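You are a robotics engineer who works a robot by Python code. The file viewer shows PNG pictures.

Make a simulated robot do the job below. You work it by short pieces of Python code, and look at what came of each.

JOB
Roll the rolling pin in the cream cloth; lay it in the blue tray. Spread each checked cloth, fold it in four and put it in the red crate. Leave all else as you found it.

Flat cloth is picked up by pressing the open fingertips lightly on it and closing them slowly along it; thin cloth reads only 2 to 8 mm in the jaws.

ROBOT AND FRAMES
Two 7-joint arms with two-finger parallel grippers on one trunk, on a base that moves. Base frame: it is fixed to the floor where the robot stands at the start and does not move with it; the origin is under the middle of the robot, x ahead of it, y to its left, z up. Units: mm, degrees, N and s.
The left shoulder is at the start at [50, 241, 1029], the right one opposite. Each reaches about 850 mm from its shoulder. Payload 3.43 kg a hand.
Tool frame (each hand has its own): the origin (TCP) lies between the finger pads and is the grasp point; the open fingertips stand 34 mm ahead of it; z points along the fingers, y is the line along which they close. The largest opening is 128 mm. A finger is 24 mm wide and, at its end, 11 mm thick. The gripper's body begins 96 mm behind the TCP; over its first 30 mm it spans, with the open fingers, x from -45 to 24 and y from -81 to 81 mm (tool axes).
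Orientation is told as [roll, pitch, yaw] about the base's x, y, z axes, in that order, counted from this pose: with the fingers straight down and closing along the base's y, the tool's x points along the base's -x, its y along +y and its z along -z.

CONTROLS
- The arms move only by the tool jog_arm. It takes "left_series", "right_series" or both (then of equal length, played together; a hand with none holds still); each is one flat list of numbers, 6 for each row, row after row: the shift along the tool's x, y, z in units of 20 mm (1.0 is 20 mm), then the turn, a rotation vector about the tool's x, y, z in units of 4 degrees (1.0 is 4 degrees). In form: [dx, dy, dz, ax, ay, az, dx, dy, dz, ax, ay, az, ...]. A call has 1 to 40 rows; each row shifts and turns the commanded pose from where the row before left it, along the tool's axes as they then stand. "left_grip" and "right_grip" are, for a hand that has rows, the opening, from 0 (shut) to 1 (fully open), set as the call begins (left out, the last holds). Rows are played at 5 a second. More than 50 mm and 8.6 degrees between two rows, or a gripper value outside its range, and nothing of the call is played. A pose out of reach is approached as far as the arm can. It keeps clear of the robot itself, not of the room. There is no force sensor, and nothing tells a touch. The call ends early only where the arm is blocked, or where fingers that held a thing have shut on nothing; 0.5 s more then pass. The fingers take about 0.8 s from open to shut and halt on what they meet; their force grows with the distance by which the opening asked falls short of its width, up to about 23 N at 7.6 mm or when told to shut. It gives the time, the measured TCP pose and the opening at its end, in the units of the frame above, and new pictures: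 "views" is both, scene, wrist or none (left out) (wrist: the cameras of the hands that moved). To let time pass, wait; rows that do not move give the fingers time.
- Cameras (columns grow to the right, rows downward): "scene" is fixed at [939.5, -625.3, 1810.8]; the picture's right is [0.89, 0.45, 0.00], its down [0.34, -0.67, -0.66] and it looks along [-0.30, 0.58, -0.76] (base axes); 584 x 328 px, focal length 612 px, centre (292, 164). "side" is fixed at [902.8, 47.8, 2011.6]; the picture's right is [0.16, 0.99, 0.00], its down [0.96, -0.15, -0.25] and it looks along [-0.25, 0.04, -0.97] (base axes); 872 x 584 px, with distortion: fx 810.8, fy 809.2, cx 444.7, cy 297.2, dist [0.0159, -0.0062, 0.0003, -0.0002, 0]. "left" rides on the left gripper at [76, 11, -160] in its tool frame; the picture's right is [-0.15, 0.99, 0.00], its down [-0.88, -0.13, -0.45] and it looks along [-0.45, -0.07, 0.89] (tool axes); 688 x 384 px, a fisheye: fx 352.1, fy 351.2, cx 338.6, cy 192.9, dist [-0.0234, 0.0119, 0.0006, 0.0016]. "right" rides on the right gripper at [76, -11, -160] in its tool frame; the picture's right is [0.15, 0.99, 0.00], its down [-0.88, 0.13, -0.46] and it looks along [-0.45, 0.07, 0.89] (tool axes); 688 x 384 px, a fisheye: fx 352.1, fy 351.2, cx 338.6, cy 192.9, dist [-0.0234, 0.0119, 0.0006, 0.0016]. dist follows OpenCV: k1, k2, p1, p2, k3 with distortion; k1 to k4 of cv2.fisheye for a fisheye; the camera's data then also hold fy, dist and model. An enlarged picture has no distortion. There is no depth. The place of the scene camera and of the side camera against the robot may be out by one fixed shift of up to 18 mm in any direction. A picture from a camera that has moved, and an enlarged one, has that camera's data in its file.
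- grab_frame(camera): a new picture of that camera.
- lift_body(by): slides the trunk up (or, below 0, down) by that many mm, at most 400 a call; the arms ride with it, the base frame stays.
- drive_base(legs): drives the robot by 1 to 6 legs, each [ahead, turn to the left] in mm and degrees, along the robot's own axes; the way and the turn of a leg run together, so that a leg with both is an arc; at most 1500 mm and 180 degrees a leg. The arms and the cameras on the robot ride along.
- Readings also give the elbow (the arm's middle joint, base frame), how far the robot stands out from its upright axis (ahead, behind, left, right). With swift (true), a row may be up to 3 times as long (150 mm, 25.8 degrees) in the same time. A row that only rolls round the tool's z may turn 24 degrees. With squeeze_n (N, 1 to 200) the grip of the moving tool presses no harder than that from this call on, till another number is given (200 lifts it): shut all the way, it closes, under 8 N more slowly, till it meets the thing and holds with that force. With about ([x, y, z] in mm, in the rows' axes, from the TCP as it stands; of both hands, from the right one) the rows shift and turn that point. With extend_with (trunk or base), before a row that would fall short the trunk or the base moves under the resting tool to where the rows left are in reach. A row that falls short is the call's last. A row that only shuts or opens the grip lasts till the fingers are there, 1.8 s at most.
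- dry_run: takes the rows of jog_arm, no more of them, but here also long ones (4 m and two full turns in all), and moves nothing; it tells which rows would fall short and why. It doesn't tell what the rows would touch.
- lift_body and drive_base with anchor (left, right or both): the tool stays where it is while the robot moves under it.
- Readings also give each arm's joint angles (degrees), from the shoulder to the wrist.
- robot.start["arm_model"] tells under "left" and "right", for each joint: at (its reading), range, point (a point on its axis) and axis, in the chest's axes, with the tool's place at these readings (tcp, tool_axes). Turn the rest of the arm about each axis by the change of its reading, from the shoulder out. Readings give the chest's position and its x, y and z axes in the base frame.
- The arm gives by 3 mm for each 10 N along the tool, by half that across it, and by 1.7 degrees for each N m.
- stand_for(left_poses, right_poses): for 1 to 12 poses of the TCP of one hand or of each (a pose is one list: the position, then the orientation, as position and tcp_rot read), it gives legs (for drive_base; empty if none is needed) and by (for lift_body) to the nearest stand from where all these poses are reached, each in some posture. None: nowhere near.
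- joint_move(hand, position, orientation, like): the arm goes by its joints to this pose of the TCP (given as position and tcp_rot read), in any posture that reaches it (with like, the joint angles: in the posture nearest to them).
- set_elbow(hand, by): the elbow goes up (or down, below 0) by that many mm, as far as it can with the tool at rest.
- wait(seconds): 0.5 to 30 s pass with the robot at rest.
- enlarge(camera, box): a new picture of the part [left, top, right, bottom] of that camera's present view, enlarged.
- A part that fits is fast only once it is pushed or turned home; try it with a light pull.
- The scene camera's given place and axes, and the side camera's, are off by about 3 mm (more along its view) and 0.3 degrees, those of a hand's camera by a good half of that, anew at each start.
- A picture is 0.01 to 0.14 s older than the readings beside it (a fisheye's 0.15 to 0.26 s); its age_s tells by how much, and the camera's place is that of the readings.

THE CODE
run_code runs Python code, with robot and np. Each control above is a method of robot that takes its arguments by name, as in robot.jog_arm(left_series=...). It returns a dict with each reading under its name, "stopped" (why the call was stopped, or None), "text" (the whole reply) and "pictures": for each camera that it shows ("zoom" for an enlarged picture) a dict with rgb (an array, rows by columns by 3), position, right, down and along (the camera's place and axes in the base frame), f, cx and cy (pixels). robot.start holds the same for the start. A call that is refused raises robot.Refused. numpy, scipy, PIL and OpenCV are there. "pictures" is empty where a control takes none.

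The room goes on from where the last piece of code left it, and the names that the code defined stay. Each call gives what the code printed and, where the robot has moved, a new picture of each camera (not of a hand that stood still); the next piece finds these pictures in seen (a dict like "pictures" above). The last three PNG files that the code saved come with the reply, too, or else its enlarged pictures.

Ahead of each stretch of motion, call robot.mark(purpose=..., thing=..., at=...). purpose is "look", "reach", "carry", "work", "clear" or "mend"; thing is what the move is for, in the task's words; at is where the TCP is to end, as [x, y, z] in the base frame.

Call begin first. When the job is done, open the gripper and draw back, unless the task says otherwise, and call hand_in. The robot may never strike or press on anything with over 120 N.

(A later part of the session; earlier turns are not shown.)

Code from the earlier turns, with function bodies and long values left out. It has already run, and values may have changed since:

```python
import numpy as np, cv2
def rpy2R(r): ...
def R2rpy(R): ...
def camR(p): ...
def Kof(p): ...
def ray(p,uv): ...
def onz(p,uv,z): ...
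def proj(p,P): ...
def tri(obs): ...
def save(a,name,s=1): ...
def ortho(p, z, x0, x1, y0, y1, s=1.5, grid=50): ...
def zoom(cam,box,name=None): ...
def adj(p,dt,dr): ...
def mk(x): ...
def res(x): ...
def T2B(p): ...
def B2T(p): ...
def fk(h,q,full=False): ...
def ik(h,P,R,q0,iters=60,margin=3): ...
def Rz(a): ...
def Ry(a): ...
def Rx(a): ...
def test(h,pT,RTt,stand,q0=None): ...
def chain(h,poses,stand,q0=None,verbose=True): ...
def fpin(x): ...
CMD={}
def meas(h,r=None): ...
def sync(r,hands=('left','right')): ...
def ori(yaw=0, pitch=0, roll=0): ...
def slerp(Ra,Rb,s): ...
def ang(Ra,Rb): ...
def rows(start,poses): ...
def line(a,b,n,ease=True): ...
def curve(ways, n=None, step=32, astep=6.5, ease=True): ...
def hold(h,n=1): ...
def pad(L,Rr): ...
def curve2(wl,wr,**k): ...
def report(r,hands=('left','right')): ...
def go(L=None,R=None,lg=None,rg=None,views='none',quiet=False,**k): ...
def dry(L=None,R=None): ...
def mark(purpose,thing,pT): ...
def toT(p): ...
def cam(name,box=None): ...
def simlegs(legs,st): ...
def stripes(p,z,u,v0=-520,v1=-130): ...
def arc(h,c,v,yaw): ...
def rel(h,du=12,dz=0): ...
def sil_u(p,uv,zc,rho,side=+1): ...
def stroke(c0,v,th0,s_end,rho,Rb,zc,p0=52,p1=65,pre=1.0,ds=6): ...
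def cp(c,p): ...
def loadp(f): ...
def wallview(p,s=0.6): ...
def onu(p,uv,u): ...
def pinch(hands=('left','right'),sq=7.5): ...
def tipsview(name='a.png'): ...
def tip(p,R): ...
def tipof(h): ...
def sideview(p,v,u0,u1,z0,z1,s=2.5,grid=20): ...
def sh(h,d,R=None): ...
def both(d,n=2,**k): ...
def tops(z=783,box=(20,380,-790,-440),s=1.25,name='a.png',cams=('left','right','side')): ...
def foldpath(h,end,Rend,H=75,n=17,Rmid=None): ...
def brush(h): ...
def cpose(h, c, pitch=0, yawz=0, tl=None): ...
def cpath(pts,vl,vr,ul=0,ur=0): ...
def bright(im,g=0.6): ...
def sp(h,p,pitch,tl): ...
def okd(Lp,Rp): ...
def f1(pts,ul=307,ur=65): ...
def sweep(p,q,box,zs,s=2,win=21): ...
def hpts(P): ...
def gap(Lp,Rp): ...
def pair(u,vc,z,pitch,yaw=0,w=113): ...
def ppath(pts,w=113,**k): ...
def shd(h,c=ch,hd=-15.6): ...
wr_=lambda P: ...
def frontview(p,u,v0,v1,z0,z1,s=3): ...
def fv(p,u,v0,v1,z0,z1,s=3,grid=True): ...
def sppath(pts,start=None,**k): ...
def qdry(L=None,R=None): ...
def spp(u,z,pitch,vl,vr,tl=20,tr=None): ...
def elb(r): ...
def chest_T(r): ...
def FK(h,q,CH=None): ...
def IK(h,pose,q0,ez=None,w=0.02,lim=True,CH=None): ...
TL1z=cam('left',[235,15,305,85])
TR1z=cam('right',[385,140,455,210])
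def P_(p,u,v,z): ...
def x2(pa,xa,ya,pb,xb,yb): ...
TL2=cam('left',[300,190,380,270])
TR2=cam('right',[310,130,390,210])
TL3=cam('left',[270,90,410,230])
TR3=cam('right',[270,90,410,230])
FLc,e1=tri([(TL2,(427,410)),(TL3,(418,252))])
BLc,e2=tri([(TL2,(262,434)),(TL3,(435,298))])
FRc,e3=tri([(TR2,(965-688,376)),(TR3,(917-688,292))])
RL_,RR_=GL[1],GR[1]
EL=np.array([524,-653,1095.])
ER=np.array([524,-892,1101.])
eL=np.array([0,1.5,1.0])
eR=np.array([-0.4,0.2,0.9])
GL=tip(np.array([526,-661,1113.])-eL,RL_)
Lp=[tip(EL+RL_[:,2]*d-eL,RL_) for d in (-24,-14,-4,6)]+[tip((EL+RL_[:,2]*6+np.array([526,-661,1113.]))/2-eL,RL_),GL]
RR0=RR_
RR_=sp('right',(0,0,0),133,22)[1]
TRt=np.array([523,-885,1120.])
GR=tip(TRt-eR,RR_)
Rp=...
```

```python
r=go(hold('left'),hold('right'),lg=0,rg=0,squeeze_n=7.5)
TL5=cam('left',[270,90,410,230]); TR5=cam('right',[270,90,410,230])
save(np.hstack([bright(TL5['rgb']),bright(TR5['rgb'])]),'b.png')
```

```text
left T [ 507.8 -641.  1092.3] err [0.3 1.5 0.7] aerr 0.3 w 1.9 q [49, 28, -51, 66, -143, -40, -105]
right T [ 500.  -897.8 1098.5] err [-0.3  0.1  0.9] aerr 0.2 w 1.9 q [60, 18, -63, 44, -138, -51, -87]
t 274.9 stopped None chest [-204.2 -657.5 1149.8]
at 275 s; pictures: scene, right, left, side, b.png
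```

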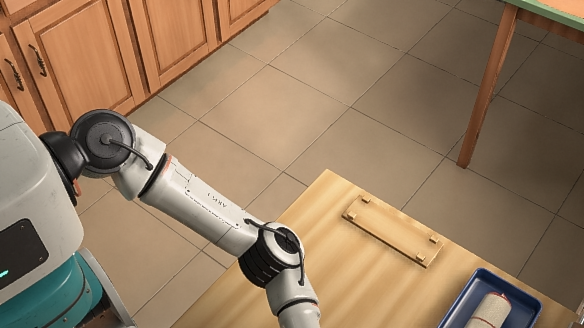

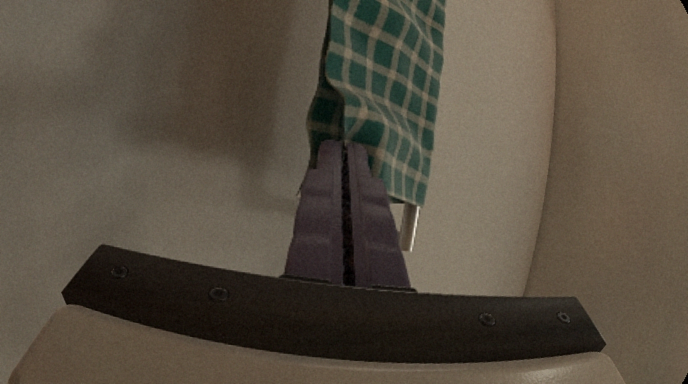

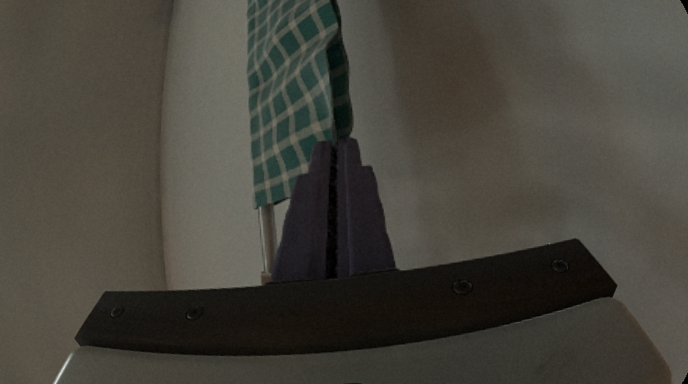

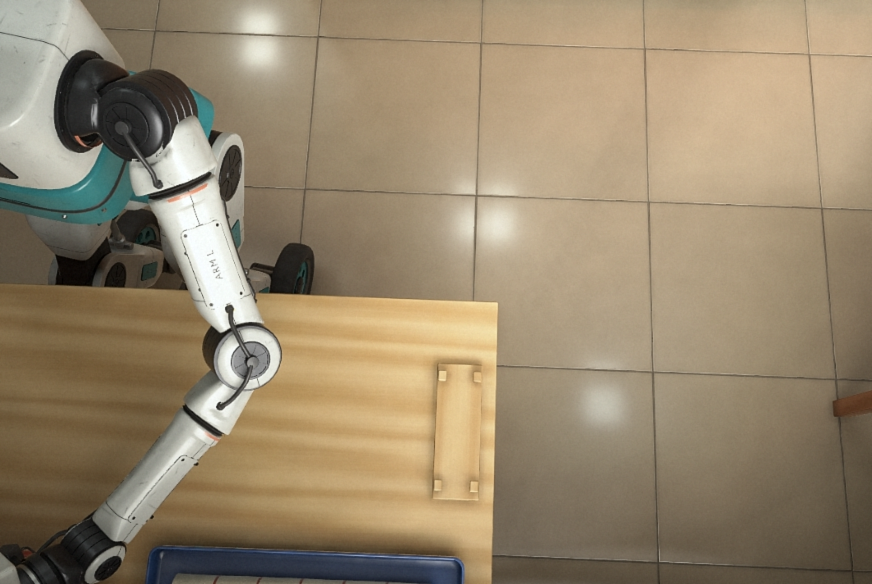

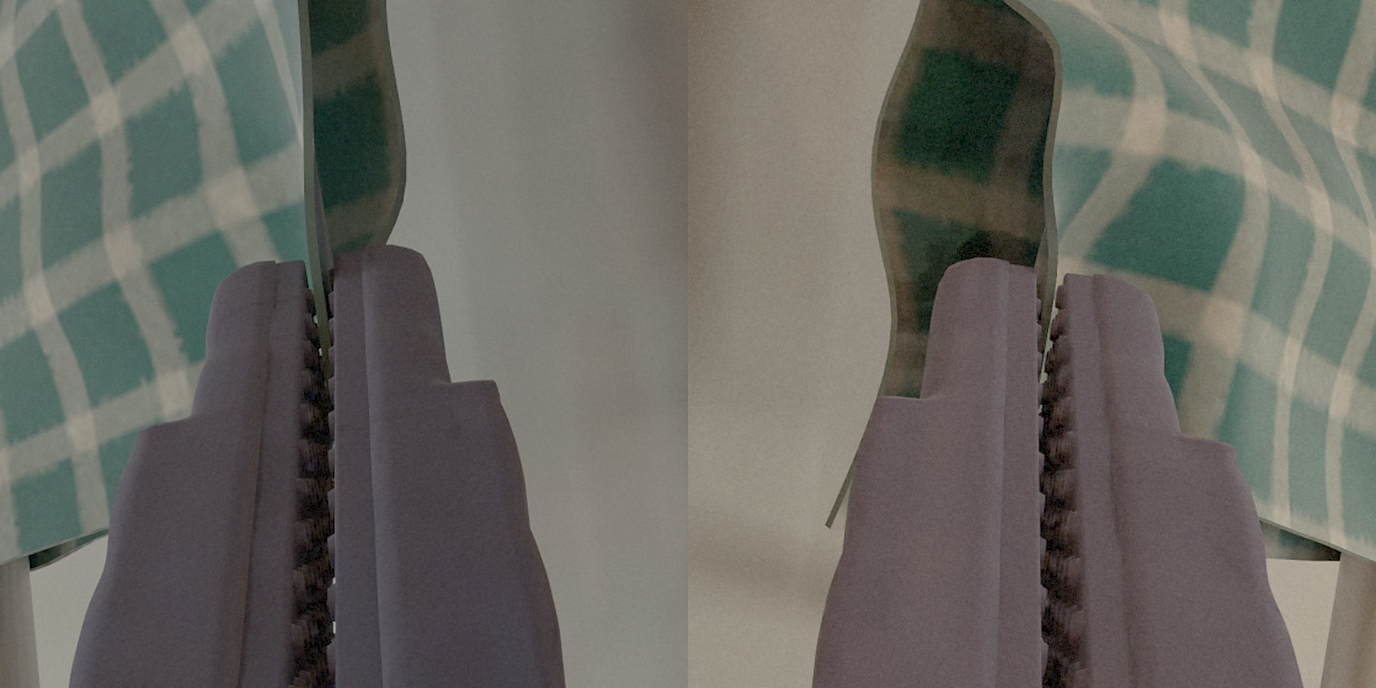

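```python
back=[(475,1135,114,-661,-885,40,22),(412,1150,82,-661,-885,43,21),(350,1150,52,-660,-886,37,21),(298,1135,30,-658,-888,32,22)]
B=sppath(back,astep=5.5)
lay=[(330,1050,18,-657,-889,28,22),(318,1010,18,-656,-890,26,21),(250,942,16,-655,-891,22,20),(176,870,10,-655,-891,20,20),(114,815,4,-655,-891,20,20),(78,789,0,-655,-891,20,20),(66,789,0,-655,-891,20,20)]
C_=sppath(lay,start=(B[0][-1],B[1][-1]),step=36)
print(len(B[0]),len(C_[0]),qdry(B[0]+C_[0],B[1]+C_[1]))
print([round(np.linalg.norm((a[0]+34*a[1][:,2])-(b[0]+34*b[1][:,2]))) for a,b in zip(*B)])
for hi,h in enumerate(('left','right')):
    q=np.array(r[h+'_joint angles']); out=[]
    for P in B[hi]:
        q,e,el=IK(h,P,q); out.append(int(el[2]))
    print(h,out,q.round())
```

```text
21 14 every row is in reach
[223, 223, 224, 224, 224, 224, 224, 224, 224, 224, 224, 225, 225, 225, 226, 226, 227, 228, 228, 229, 230]
left [968, 964, 958, 948, 933, 921, 916, 916, 921, 930, 940, 953, 967, 982, 997, 1010, 1022, 1032, 1044, 1057, 1068] [  70.   22.  -22.  116. -114.  115.  -25.]
right [1002, 997, 992, 983, 964, 945, 939, 942, 951, 963, 979, 996, 1013, 1030, 1045, 1058, 1069, 1078, 1086, 1091, 1096] [  75.   27.  -24.   98. -106.  113.  -54.]
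at 275 s; pictures: scene, side
```

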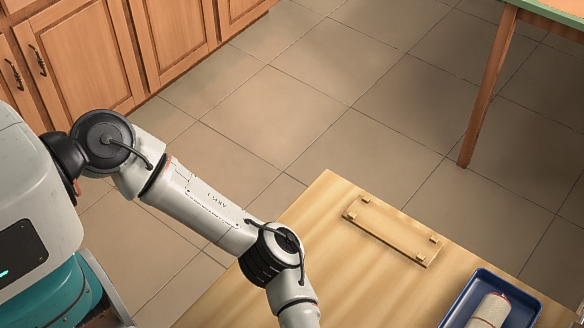

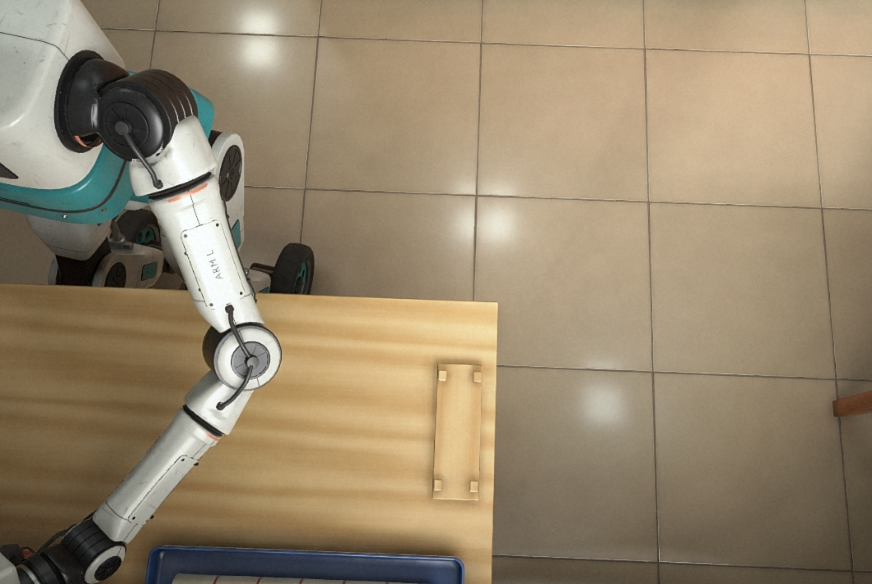

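```python
mark('carry','teal checked cloth: off the rail',B[0][-1][0])
r=go(*B); print(elb(r))
save(np.hstack([bright(cam('left')['rgb']),bright(cam('right')['rgb'])]),'a.png')
```

```text
left T [ 284.3 -638.2 1160.9] err [0.7 1.8 0.9] aerr 0.3 w 2.2 q [73, 28, -27, 116, -108, 109, -23]
right T [ 281.3 -901.  1163.5] err [-0.9 -0.3  1.2] aerr 0.1 w 1.9 q [78, 31, -29, 98, -102, 108, -53]
t 280.0 stopped None chest [-204.1 -657.4 1149.1]
{'left': array([ 181., -344., 1086.]), 'right': array([   36., -1103.,  1110.])}
at 280 s; pictures: scene, right, left, side, a.png
```

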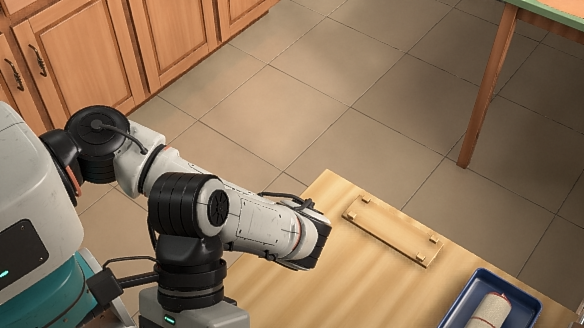

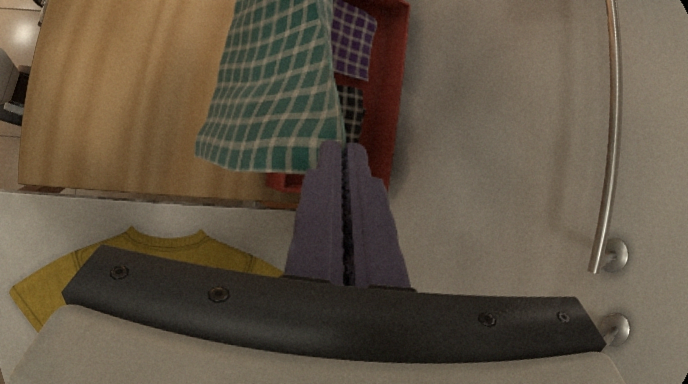

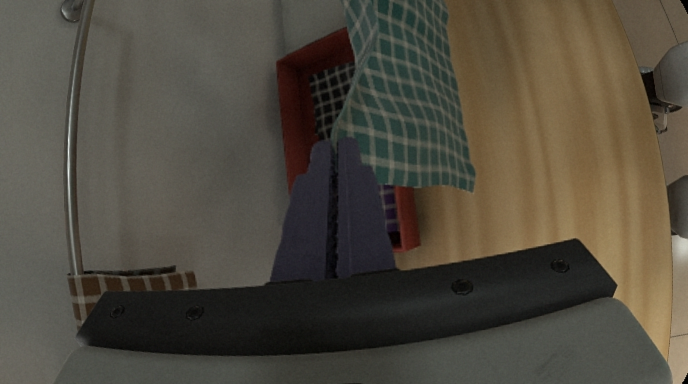

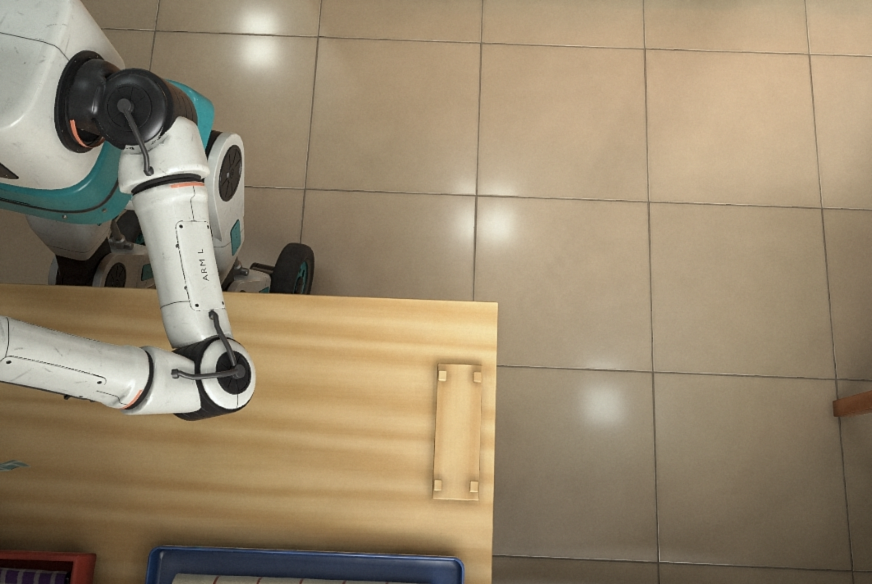

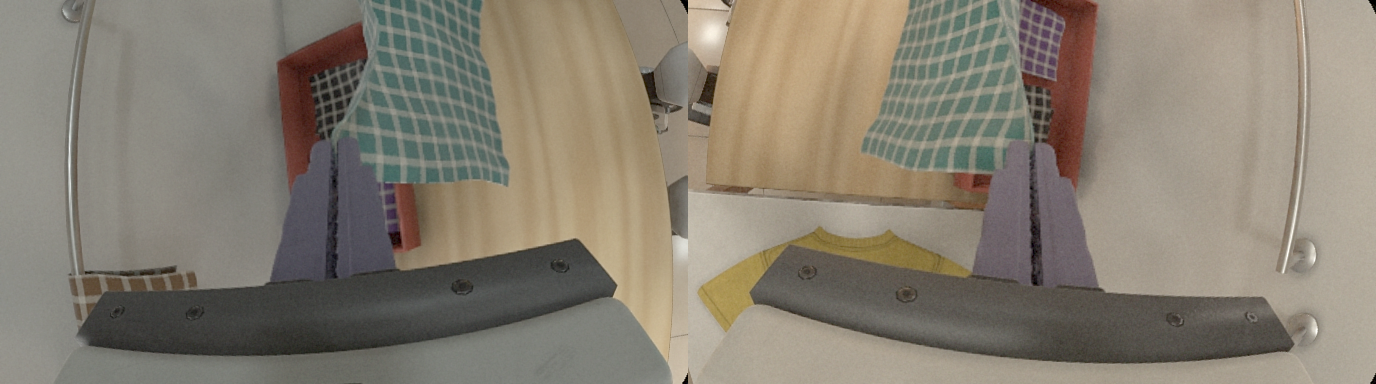

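```python
La=cam('left',[290,0,510,220]); Ra=cam('right',[160,0,380,220])
save(np.hstack([bright(La['rgb']),bright(Ra['rgb'])]),'a.png')
```

```text
at 283 s; pictures: a.png
```

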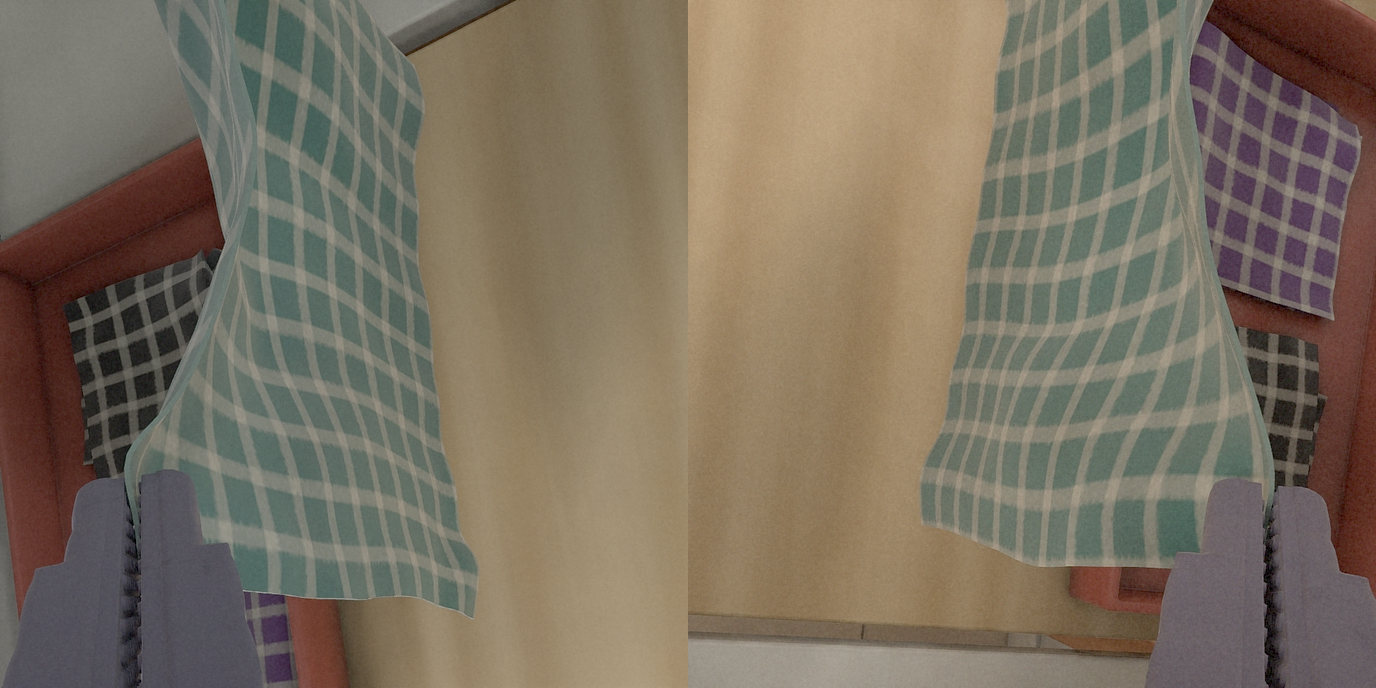

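```python
lay=[(326,1085,22,-657,-889,29,22),(334,1046,18,-656,-890,27,22),(318,1010,18,-655,-891,25,21),(250,942,16,-654,-892,22,20),(176,870,10,-654,-892,20,20),(114,815,4,-654,-892,20,20),(78,789,0,-654,-892,20,20)]
C_=sppath(lay,step=24)
print(len(C_[0]))
if okd(*C_):
    mark('work','teal checked cloth: spread',C_[0][-1][0])
    r=go(*C_); print(elb(r))
    ps=tops(783,(20,380,-960,-600),1.6,'c.png',cams=('left','right'))
```

```text
20
every row is in reach
left T [  77.7 -640.1  822.9] err [-0.3  2.3  2. ] aerr 0.2 w 2.2 q [37, 41, -63, 139, -126, 89, 3]
right T [  77.9 -902.9  821.3] err [-0.1  0.7  0.4] aerr 0.3 w 1.9 q [37, 62, -53, 127, -101, 80, -45]
t 289.4 stopped None chest [-204.2 -657.6 1150.9]
{'left': array([  76., -271.,  960.]), 'right': array([ -144., -1185.,  1032.])}
at 289 s; pictures: scene, right, left, side, c.png
```

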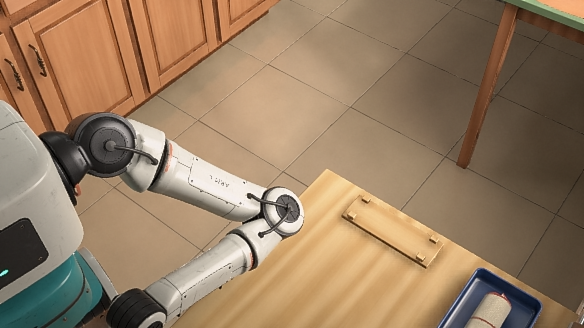

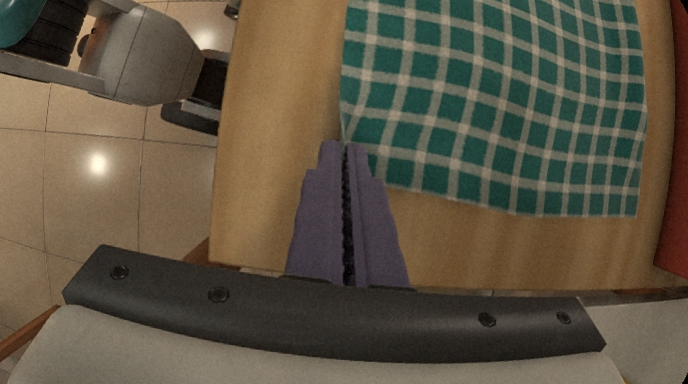

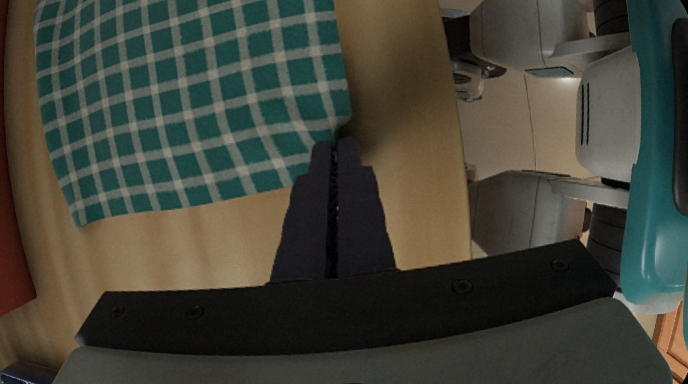

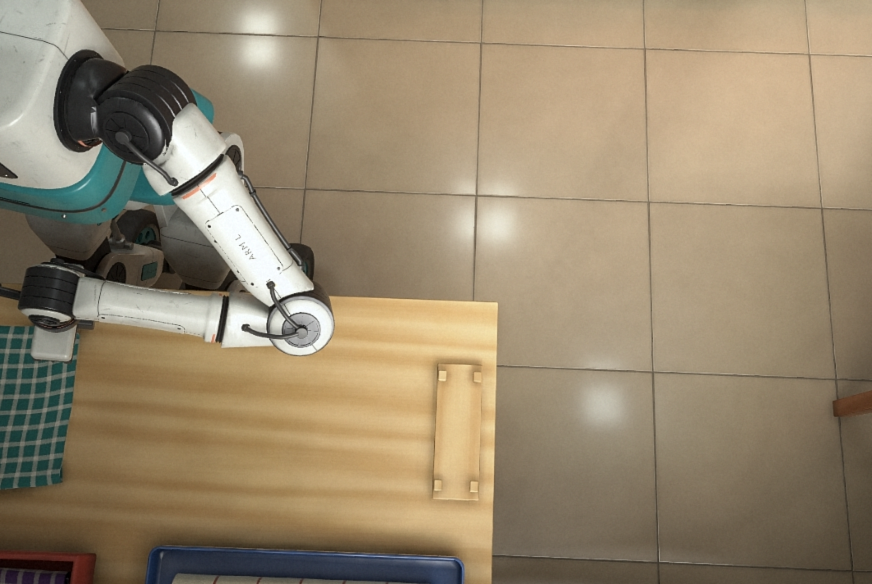

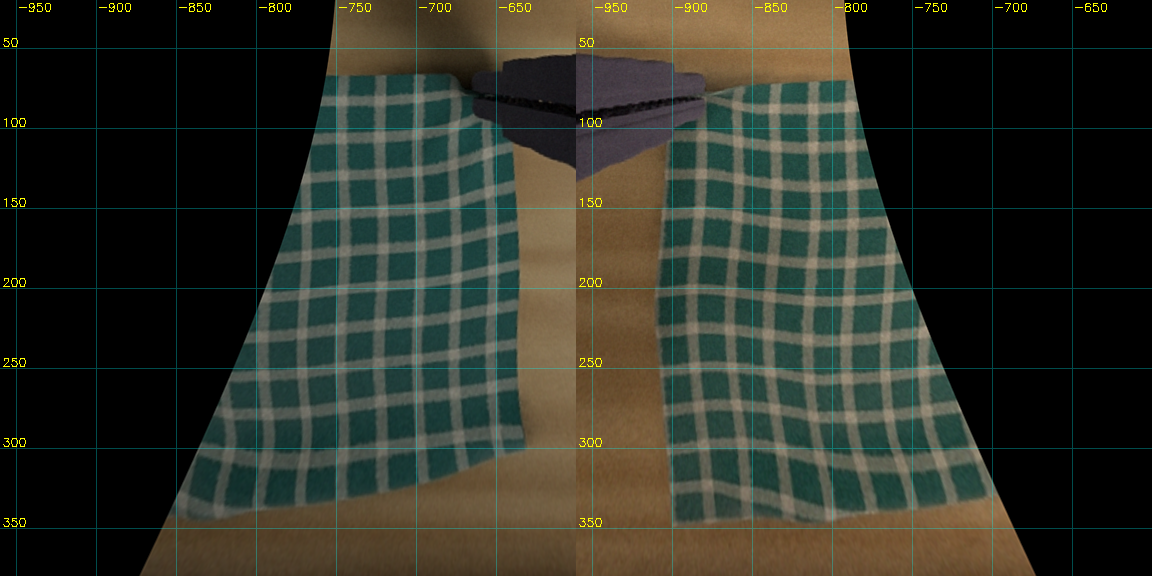

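```python
up=[(112,830,3,-654,-892,20,20),(176,905,6,-654,-892,20,20),(244,990,9,-654,-892,20,20),(284,1048,10,-654,-892,20,20)]
C_=sppath(up,step=32)
if okd(*C_):
    mark('mend','teal checked cloth: corner folded under',C_[0][-1][0])
    r=go(*C_); print(elb(r))
    r=robot.wait(seconds=1.5)
    La=cam('left',[250,0,450,200]); Ra=cam('right',[230,0,430,200])
    save(np.hstack([bright(La['rgb']),bright(Ra['rgb'])]),'a.png')
```

```text
every row is in reach
left T [ 278.2 -640.6 1080.7] err [-0.2  1.8  1.2] aerr 0.1 w 2.2 q [86, 36, -57, 105, -90, 100, -14]
right T [ 278.1 -903.8 1080.6] err [-0.4 -0.2  1.1] aerr 0.3 w 1.9 q [85, 36, -54, 87, -86, 102, -51]
t 292.1 stopped None chest [-204.2 -657.5 1150. ]
{'left': array([ 177., -312., 1144.]), 'right': array([   24., -1119.,  1140.])}
at 294 s; pictures: scene, right, left, side, a.png
```

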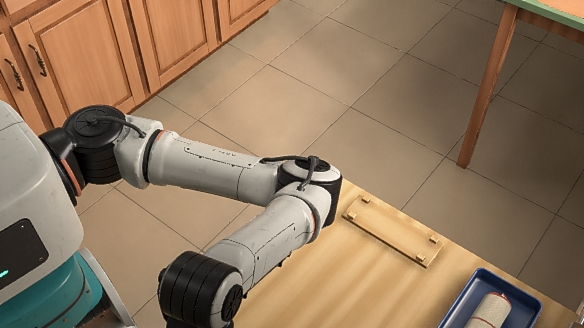

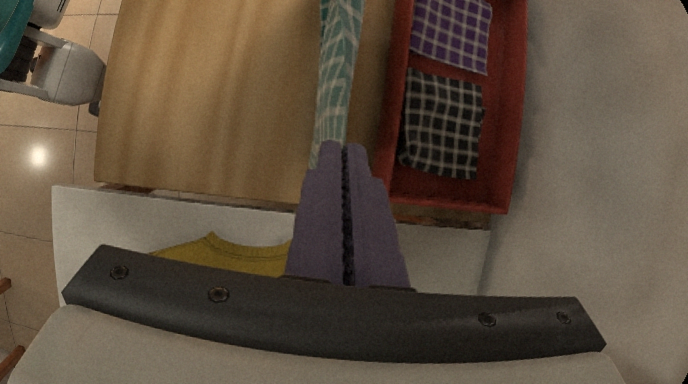

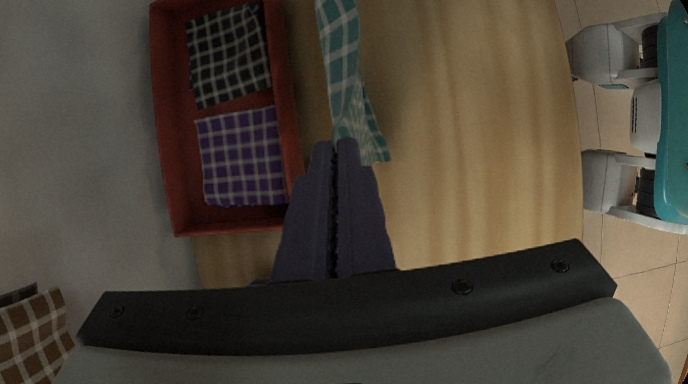

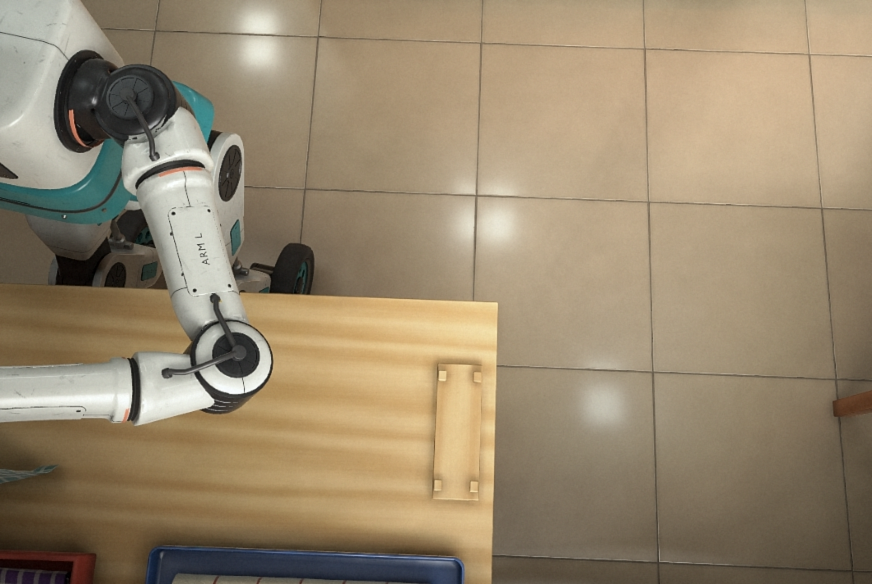

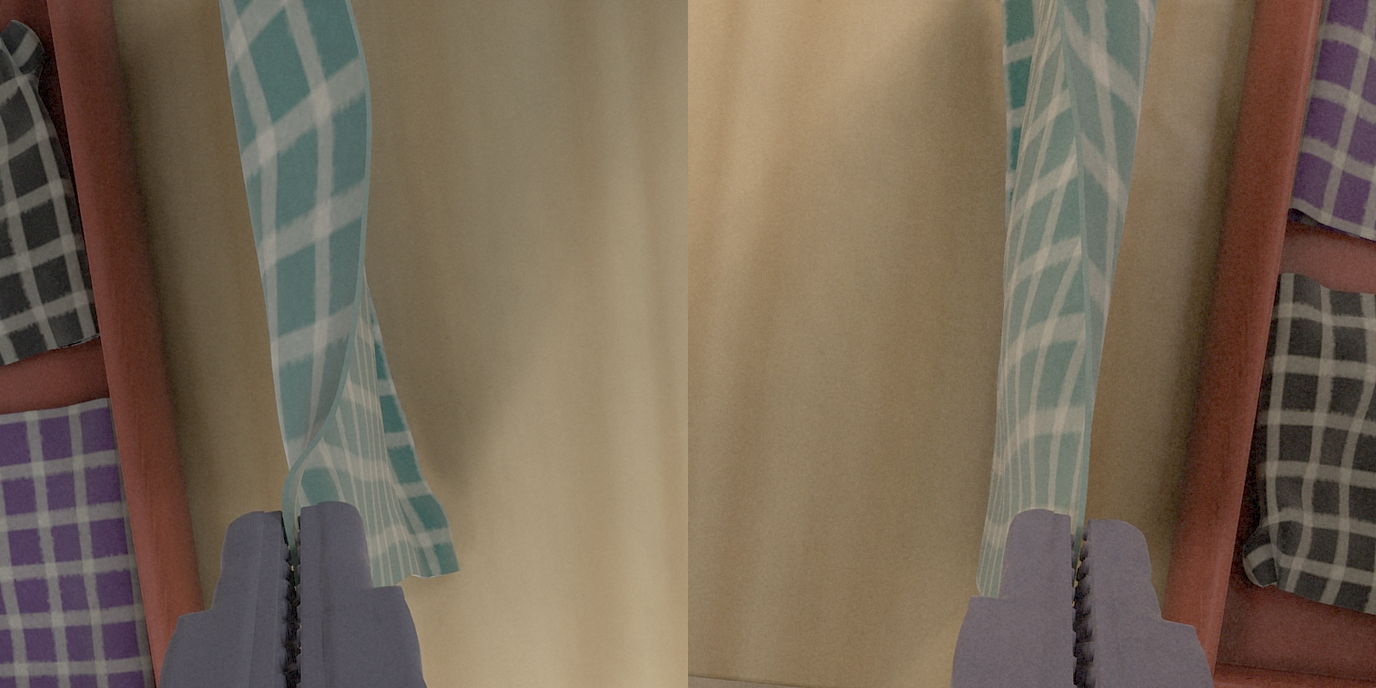

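```python
La=cam('left',[330,90,410,170]); Sa=cam('side',[0,440,90,500])
save(bright(La['rgb']),'a.png'); save(bright(Sa['rgb']),'b.png')
```

```text
at 294 s; pictures: a.png, b.png
```

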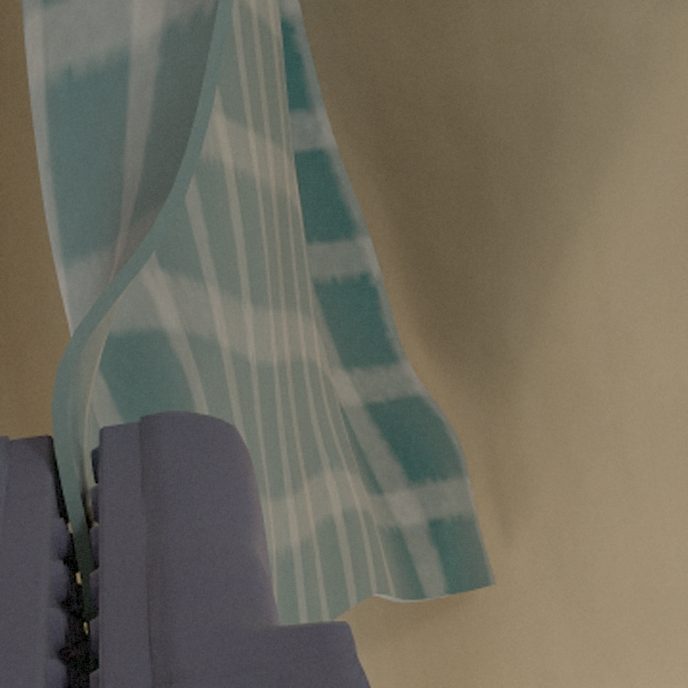

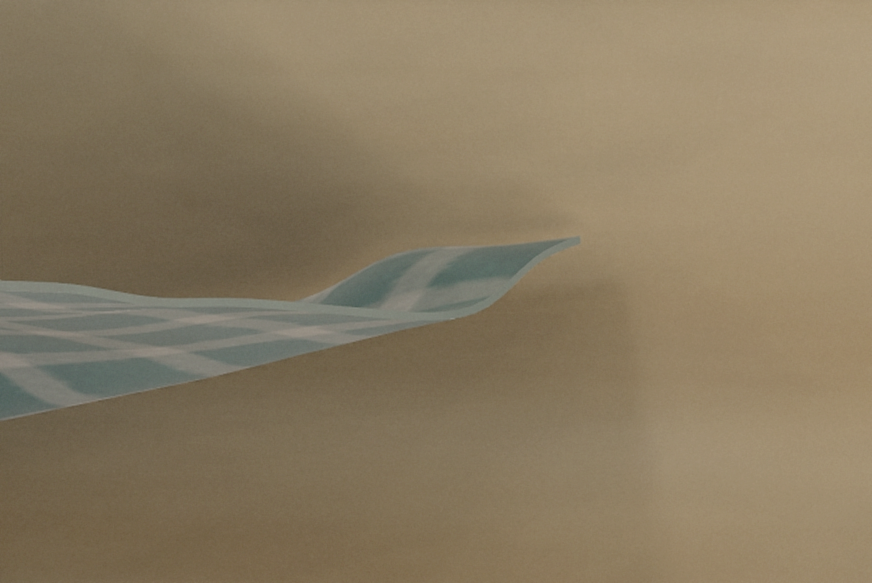

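```python
print(tri([(La,(494,585)),(Sa,(580,238))]))
def rowsP(pts,vl,vr): 
    P=[spp(u,z,p,vl,vr,20,20) for u,z,p in pts]; return [x[0] for x in P],[x[1] for x in P]
SW=[(310,1049,12),(338,1046,15),(300,1019,16),(263,987,16),(229,952,15),(196,916,13),(165,882,10),(137,851,7),(112,823,4),(92,801,1.5),(78,790,0),(73,789,0)]
Lp,Rp=rowsP(SW,-653.5,-893)
print([round(np.linalg.norm(a[0]-b[0])) for a,b in zip([CMD['left']]+Lp,Lp)])
print(qdry(Lp+[(Lp[-1][0]+[-12,0,0],Lp[-1][1])],Rp+[(Rp[-1][0]+[-12,0,0],Rp[-1][1])]))
```

```text
(array([ 271.6, -634.6,  786.7]), [1.1, 1.1])
[25, 27, 47, 49, 48, 48, 45, 40, 36, 29, 17, 5]
every row is in reach
at 294 s; pictures: scene, side
```

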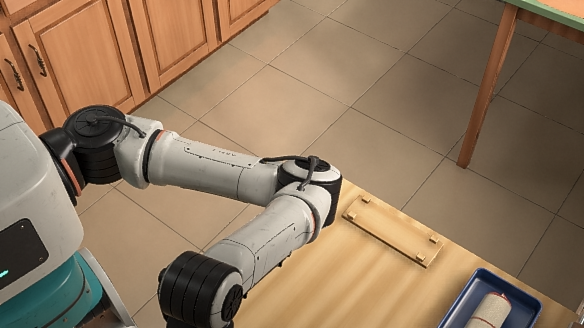

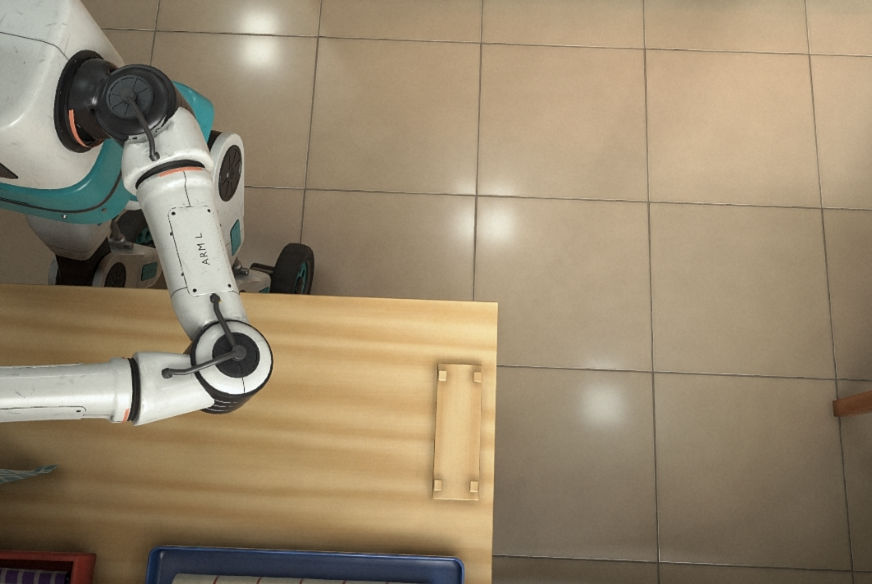

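```python
SW=[(310,1058,12),(338,1060,15),(300,1032,16),(263,1000,16),(229,964,15),(196,927,13),(165,890,10),(137,857,7),(112,827,4),(92,803,1.5),(78,790,0),(73,788.5,0)]
Lp,Rp=rowsP(SW,-653.5,-893)
print([round(np.linalg.norm(a[0]-b[0]),1) for a,b in zip([CMD['left']]+Lp,Lp)])
if max(np.linalg.norm(a[0]-b[0]) for a,b in zip(Lp[:-1],Lp[1:]))>49.8:
    SW=[(310,1058,12),(338,1060,15),(300,1032,16),(263,1001,16),(229,967,15),(197,931,13),(167,895,10),(139,861,7),(114,830,4),(94,805,1.5),(79,791,0),(73,788.5,0)]
    Lp,Rp=rowsP(SW,-653.5,-893)
if okd(Lp,Rp):
    mark('work','teal checked cloth: spread',Lp[-1][0])
    r=go(Lp,Rp); print(elb(r))
    ps=tops(783,(20,380,-960,-600),1.6,'c.png',cams=('left','right'))
```

```text
[np.float64(26.8), np.float64(26.4), np.float64(47.7), np.float64(48.9), np.float64(49.0), np.float64(48.7), np.float64(47.0), np.float64(42.0), np.float64(37.9), np.float64(30.3), np.float64(18.5), np.float64(5.2)]
every row is in reach
left T [  72.  -639.4  822.8] err [-1.   2.5  2.4] aerr 0.3 w 2.2 q [50, 44, -78, 140, -125, 80, 10]
right T [  72.2 -903.9  820.8] err [-0.8  0.8  0.4] aerr 0.3 w 1.9 q [45, 66, -62, 128, -99, 74, -44]
t 296.5 stopped None chest [-204.1 -657.4 1150.1]
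{'left': array([ 106., -264., 1003.]), 'right': array([ -144., -1194.,  1054.])}
at 297 s; pictures: scene, right, left, side, c.png
```

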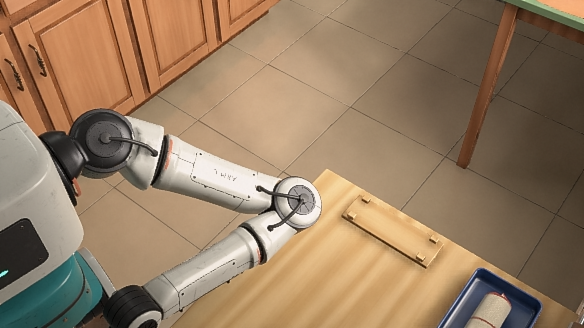

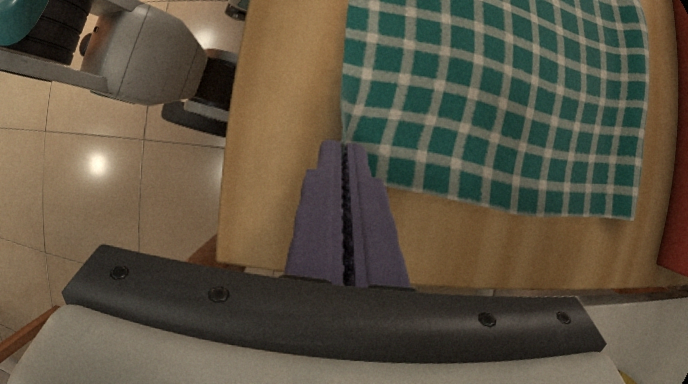

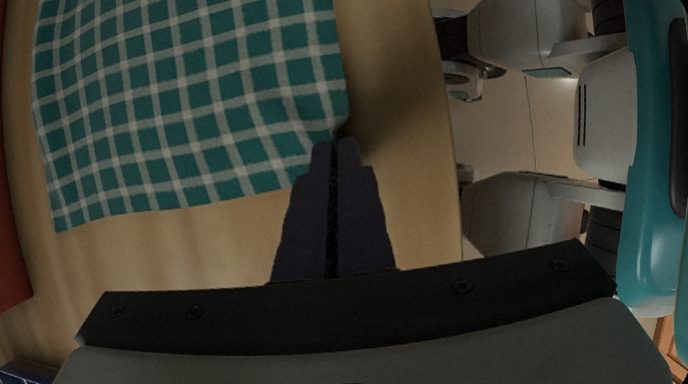

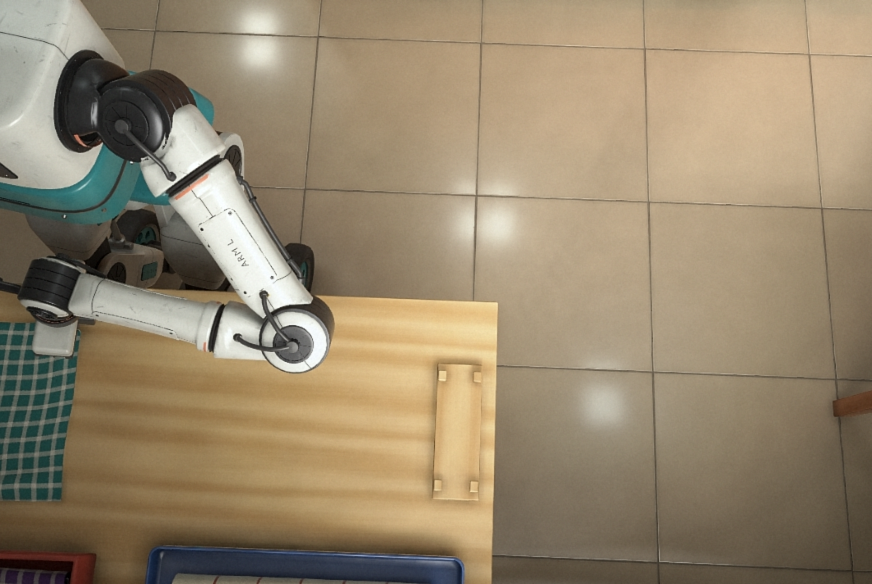

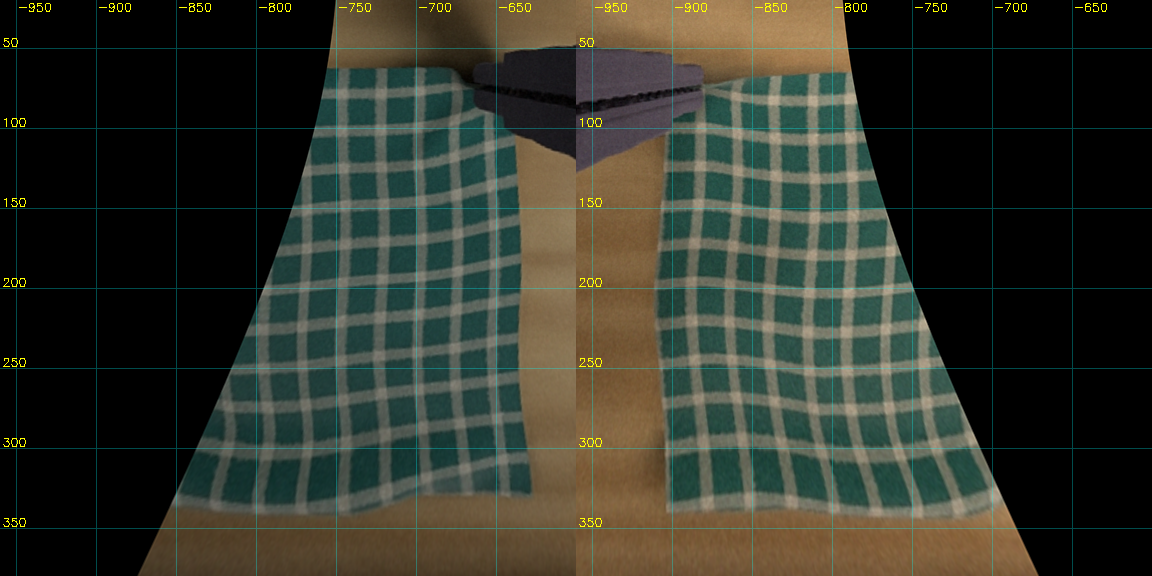

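```python
La=cam('left',[10,0,170,240]); Ra=cam('right',[520,0,680,240])
save(np.hstack([bright(La['rgb']),bright(Ra['rgb'])]),'a.png')
Rb=cam('right',[580,150,660,230]); Sa=cam('side',[0,440,90,510])
save(bright(Rb['rgb']),'b.png'); save(bright(Sa['rgb']),'c.png')
```

```text
at 297 s; pictures: a.png, b.png, c.png
```

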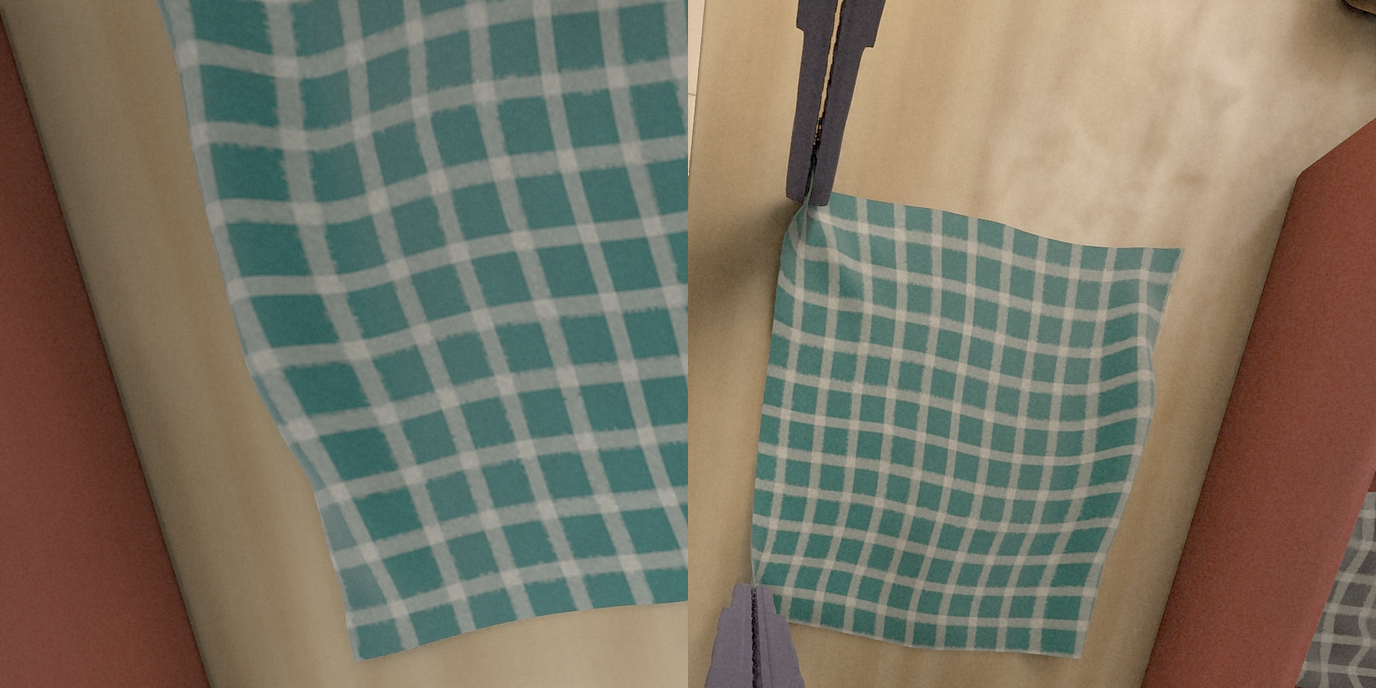

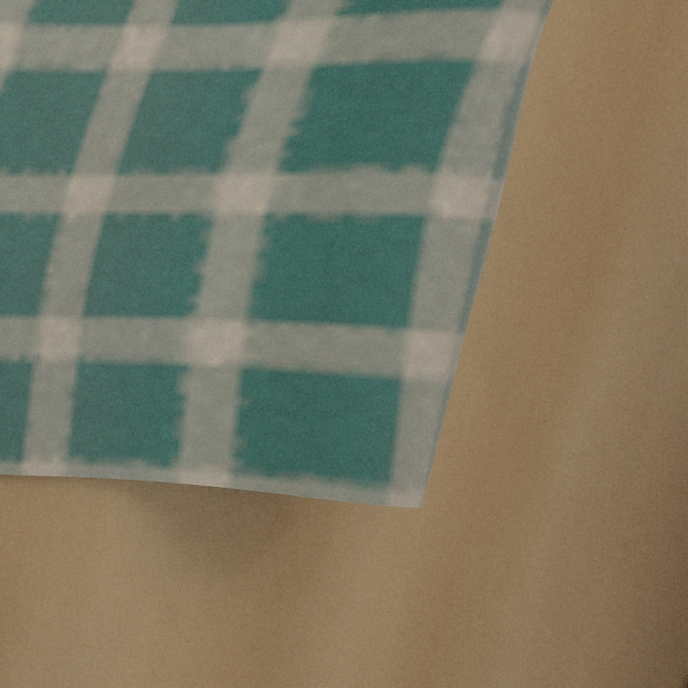

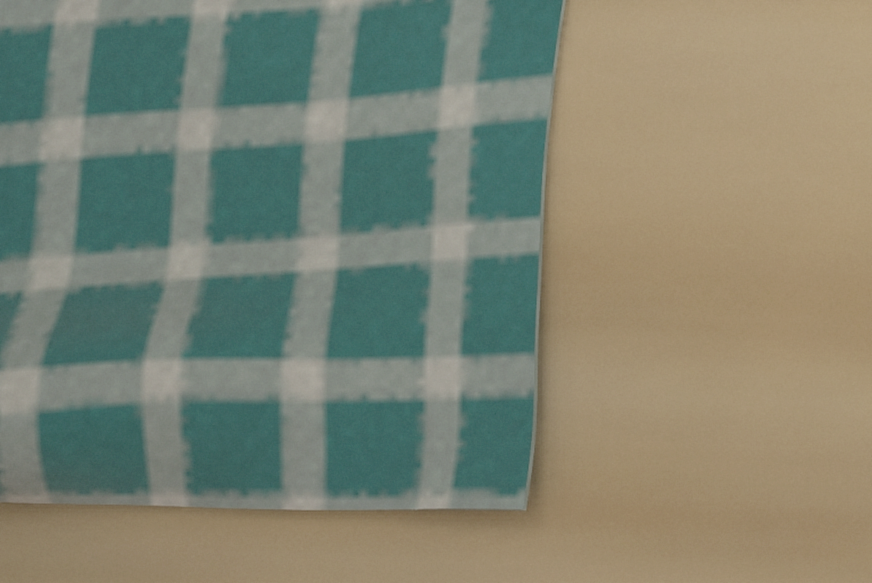

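```python
mark('clear','teal checked cloth',CMD['left'][0]+[-10,0,55])
a=sh('left',(-10,0,-1)); b=sh('right',(-11,0,0))
r=go(line(CMD['left'],a,3,ease=False),line(CMD['right'],b,3,ease=False),lg=30,rg=30,squeeze_n=200)
a=sh('left',(14,4,60)); b=sh('right',(0,-4,60))
Lp=curve([CMD['left'],sh('left',(1,3,25)),a],n=4); Rp=curve([CMD['right'],sh('right',(0,-2,25)),b],n=4)
if okd(Lp,Rp): r=go(Lp,Rp)
Rw=cam('right',[520,0,680,240]); Lw=cam('left',[10,0,170,240])
ps=tops(783,(20,380,-960,-600),1.6,'c.png',cams=('left','right'))
save(np.hstack([bright(Lw['rgb']),bright(Rw['rgb'])]),'a.png')
```

```text
left T [  62.6 -639.1  821.2] err [-0.4  2.8  1.8] aerr 0.5 w 30.2 q [50, 44, -78, 141, -126, 81, 12]
right T [  62.  -903.7  821.2] err [-0.   1.   0.8] aerr 0.3 w 30.0 q [44, 67, -62, 130, -99, 74, -43]
t 297.4 stopped None chest [-204.3 -657.5 1150.1]
every row is in reach
left T [  77.  -635.4  881.3] err [0.  2.4 1.9] aerr 0.5 w 30.2 q [57, 44, -70, 143, -112, 87, 13]
right T [  62.1 -908.2  881.7] err [0.1 0.4 1.3] aerr 0.3 w 30.0 q [50, 69, -57, 134, -90, 80, -41]
t 298.7 stopped None chest [-204.1 -657.4 1150. ]
at 299 s; pictures: scene, right, left, side, c.png, a.png
```

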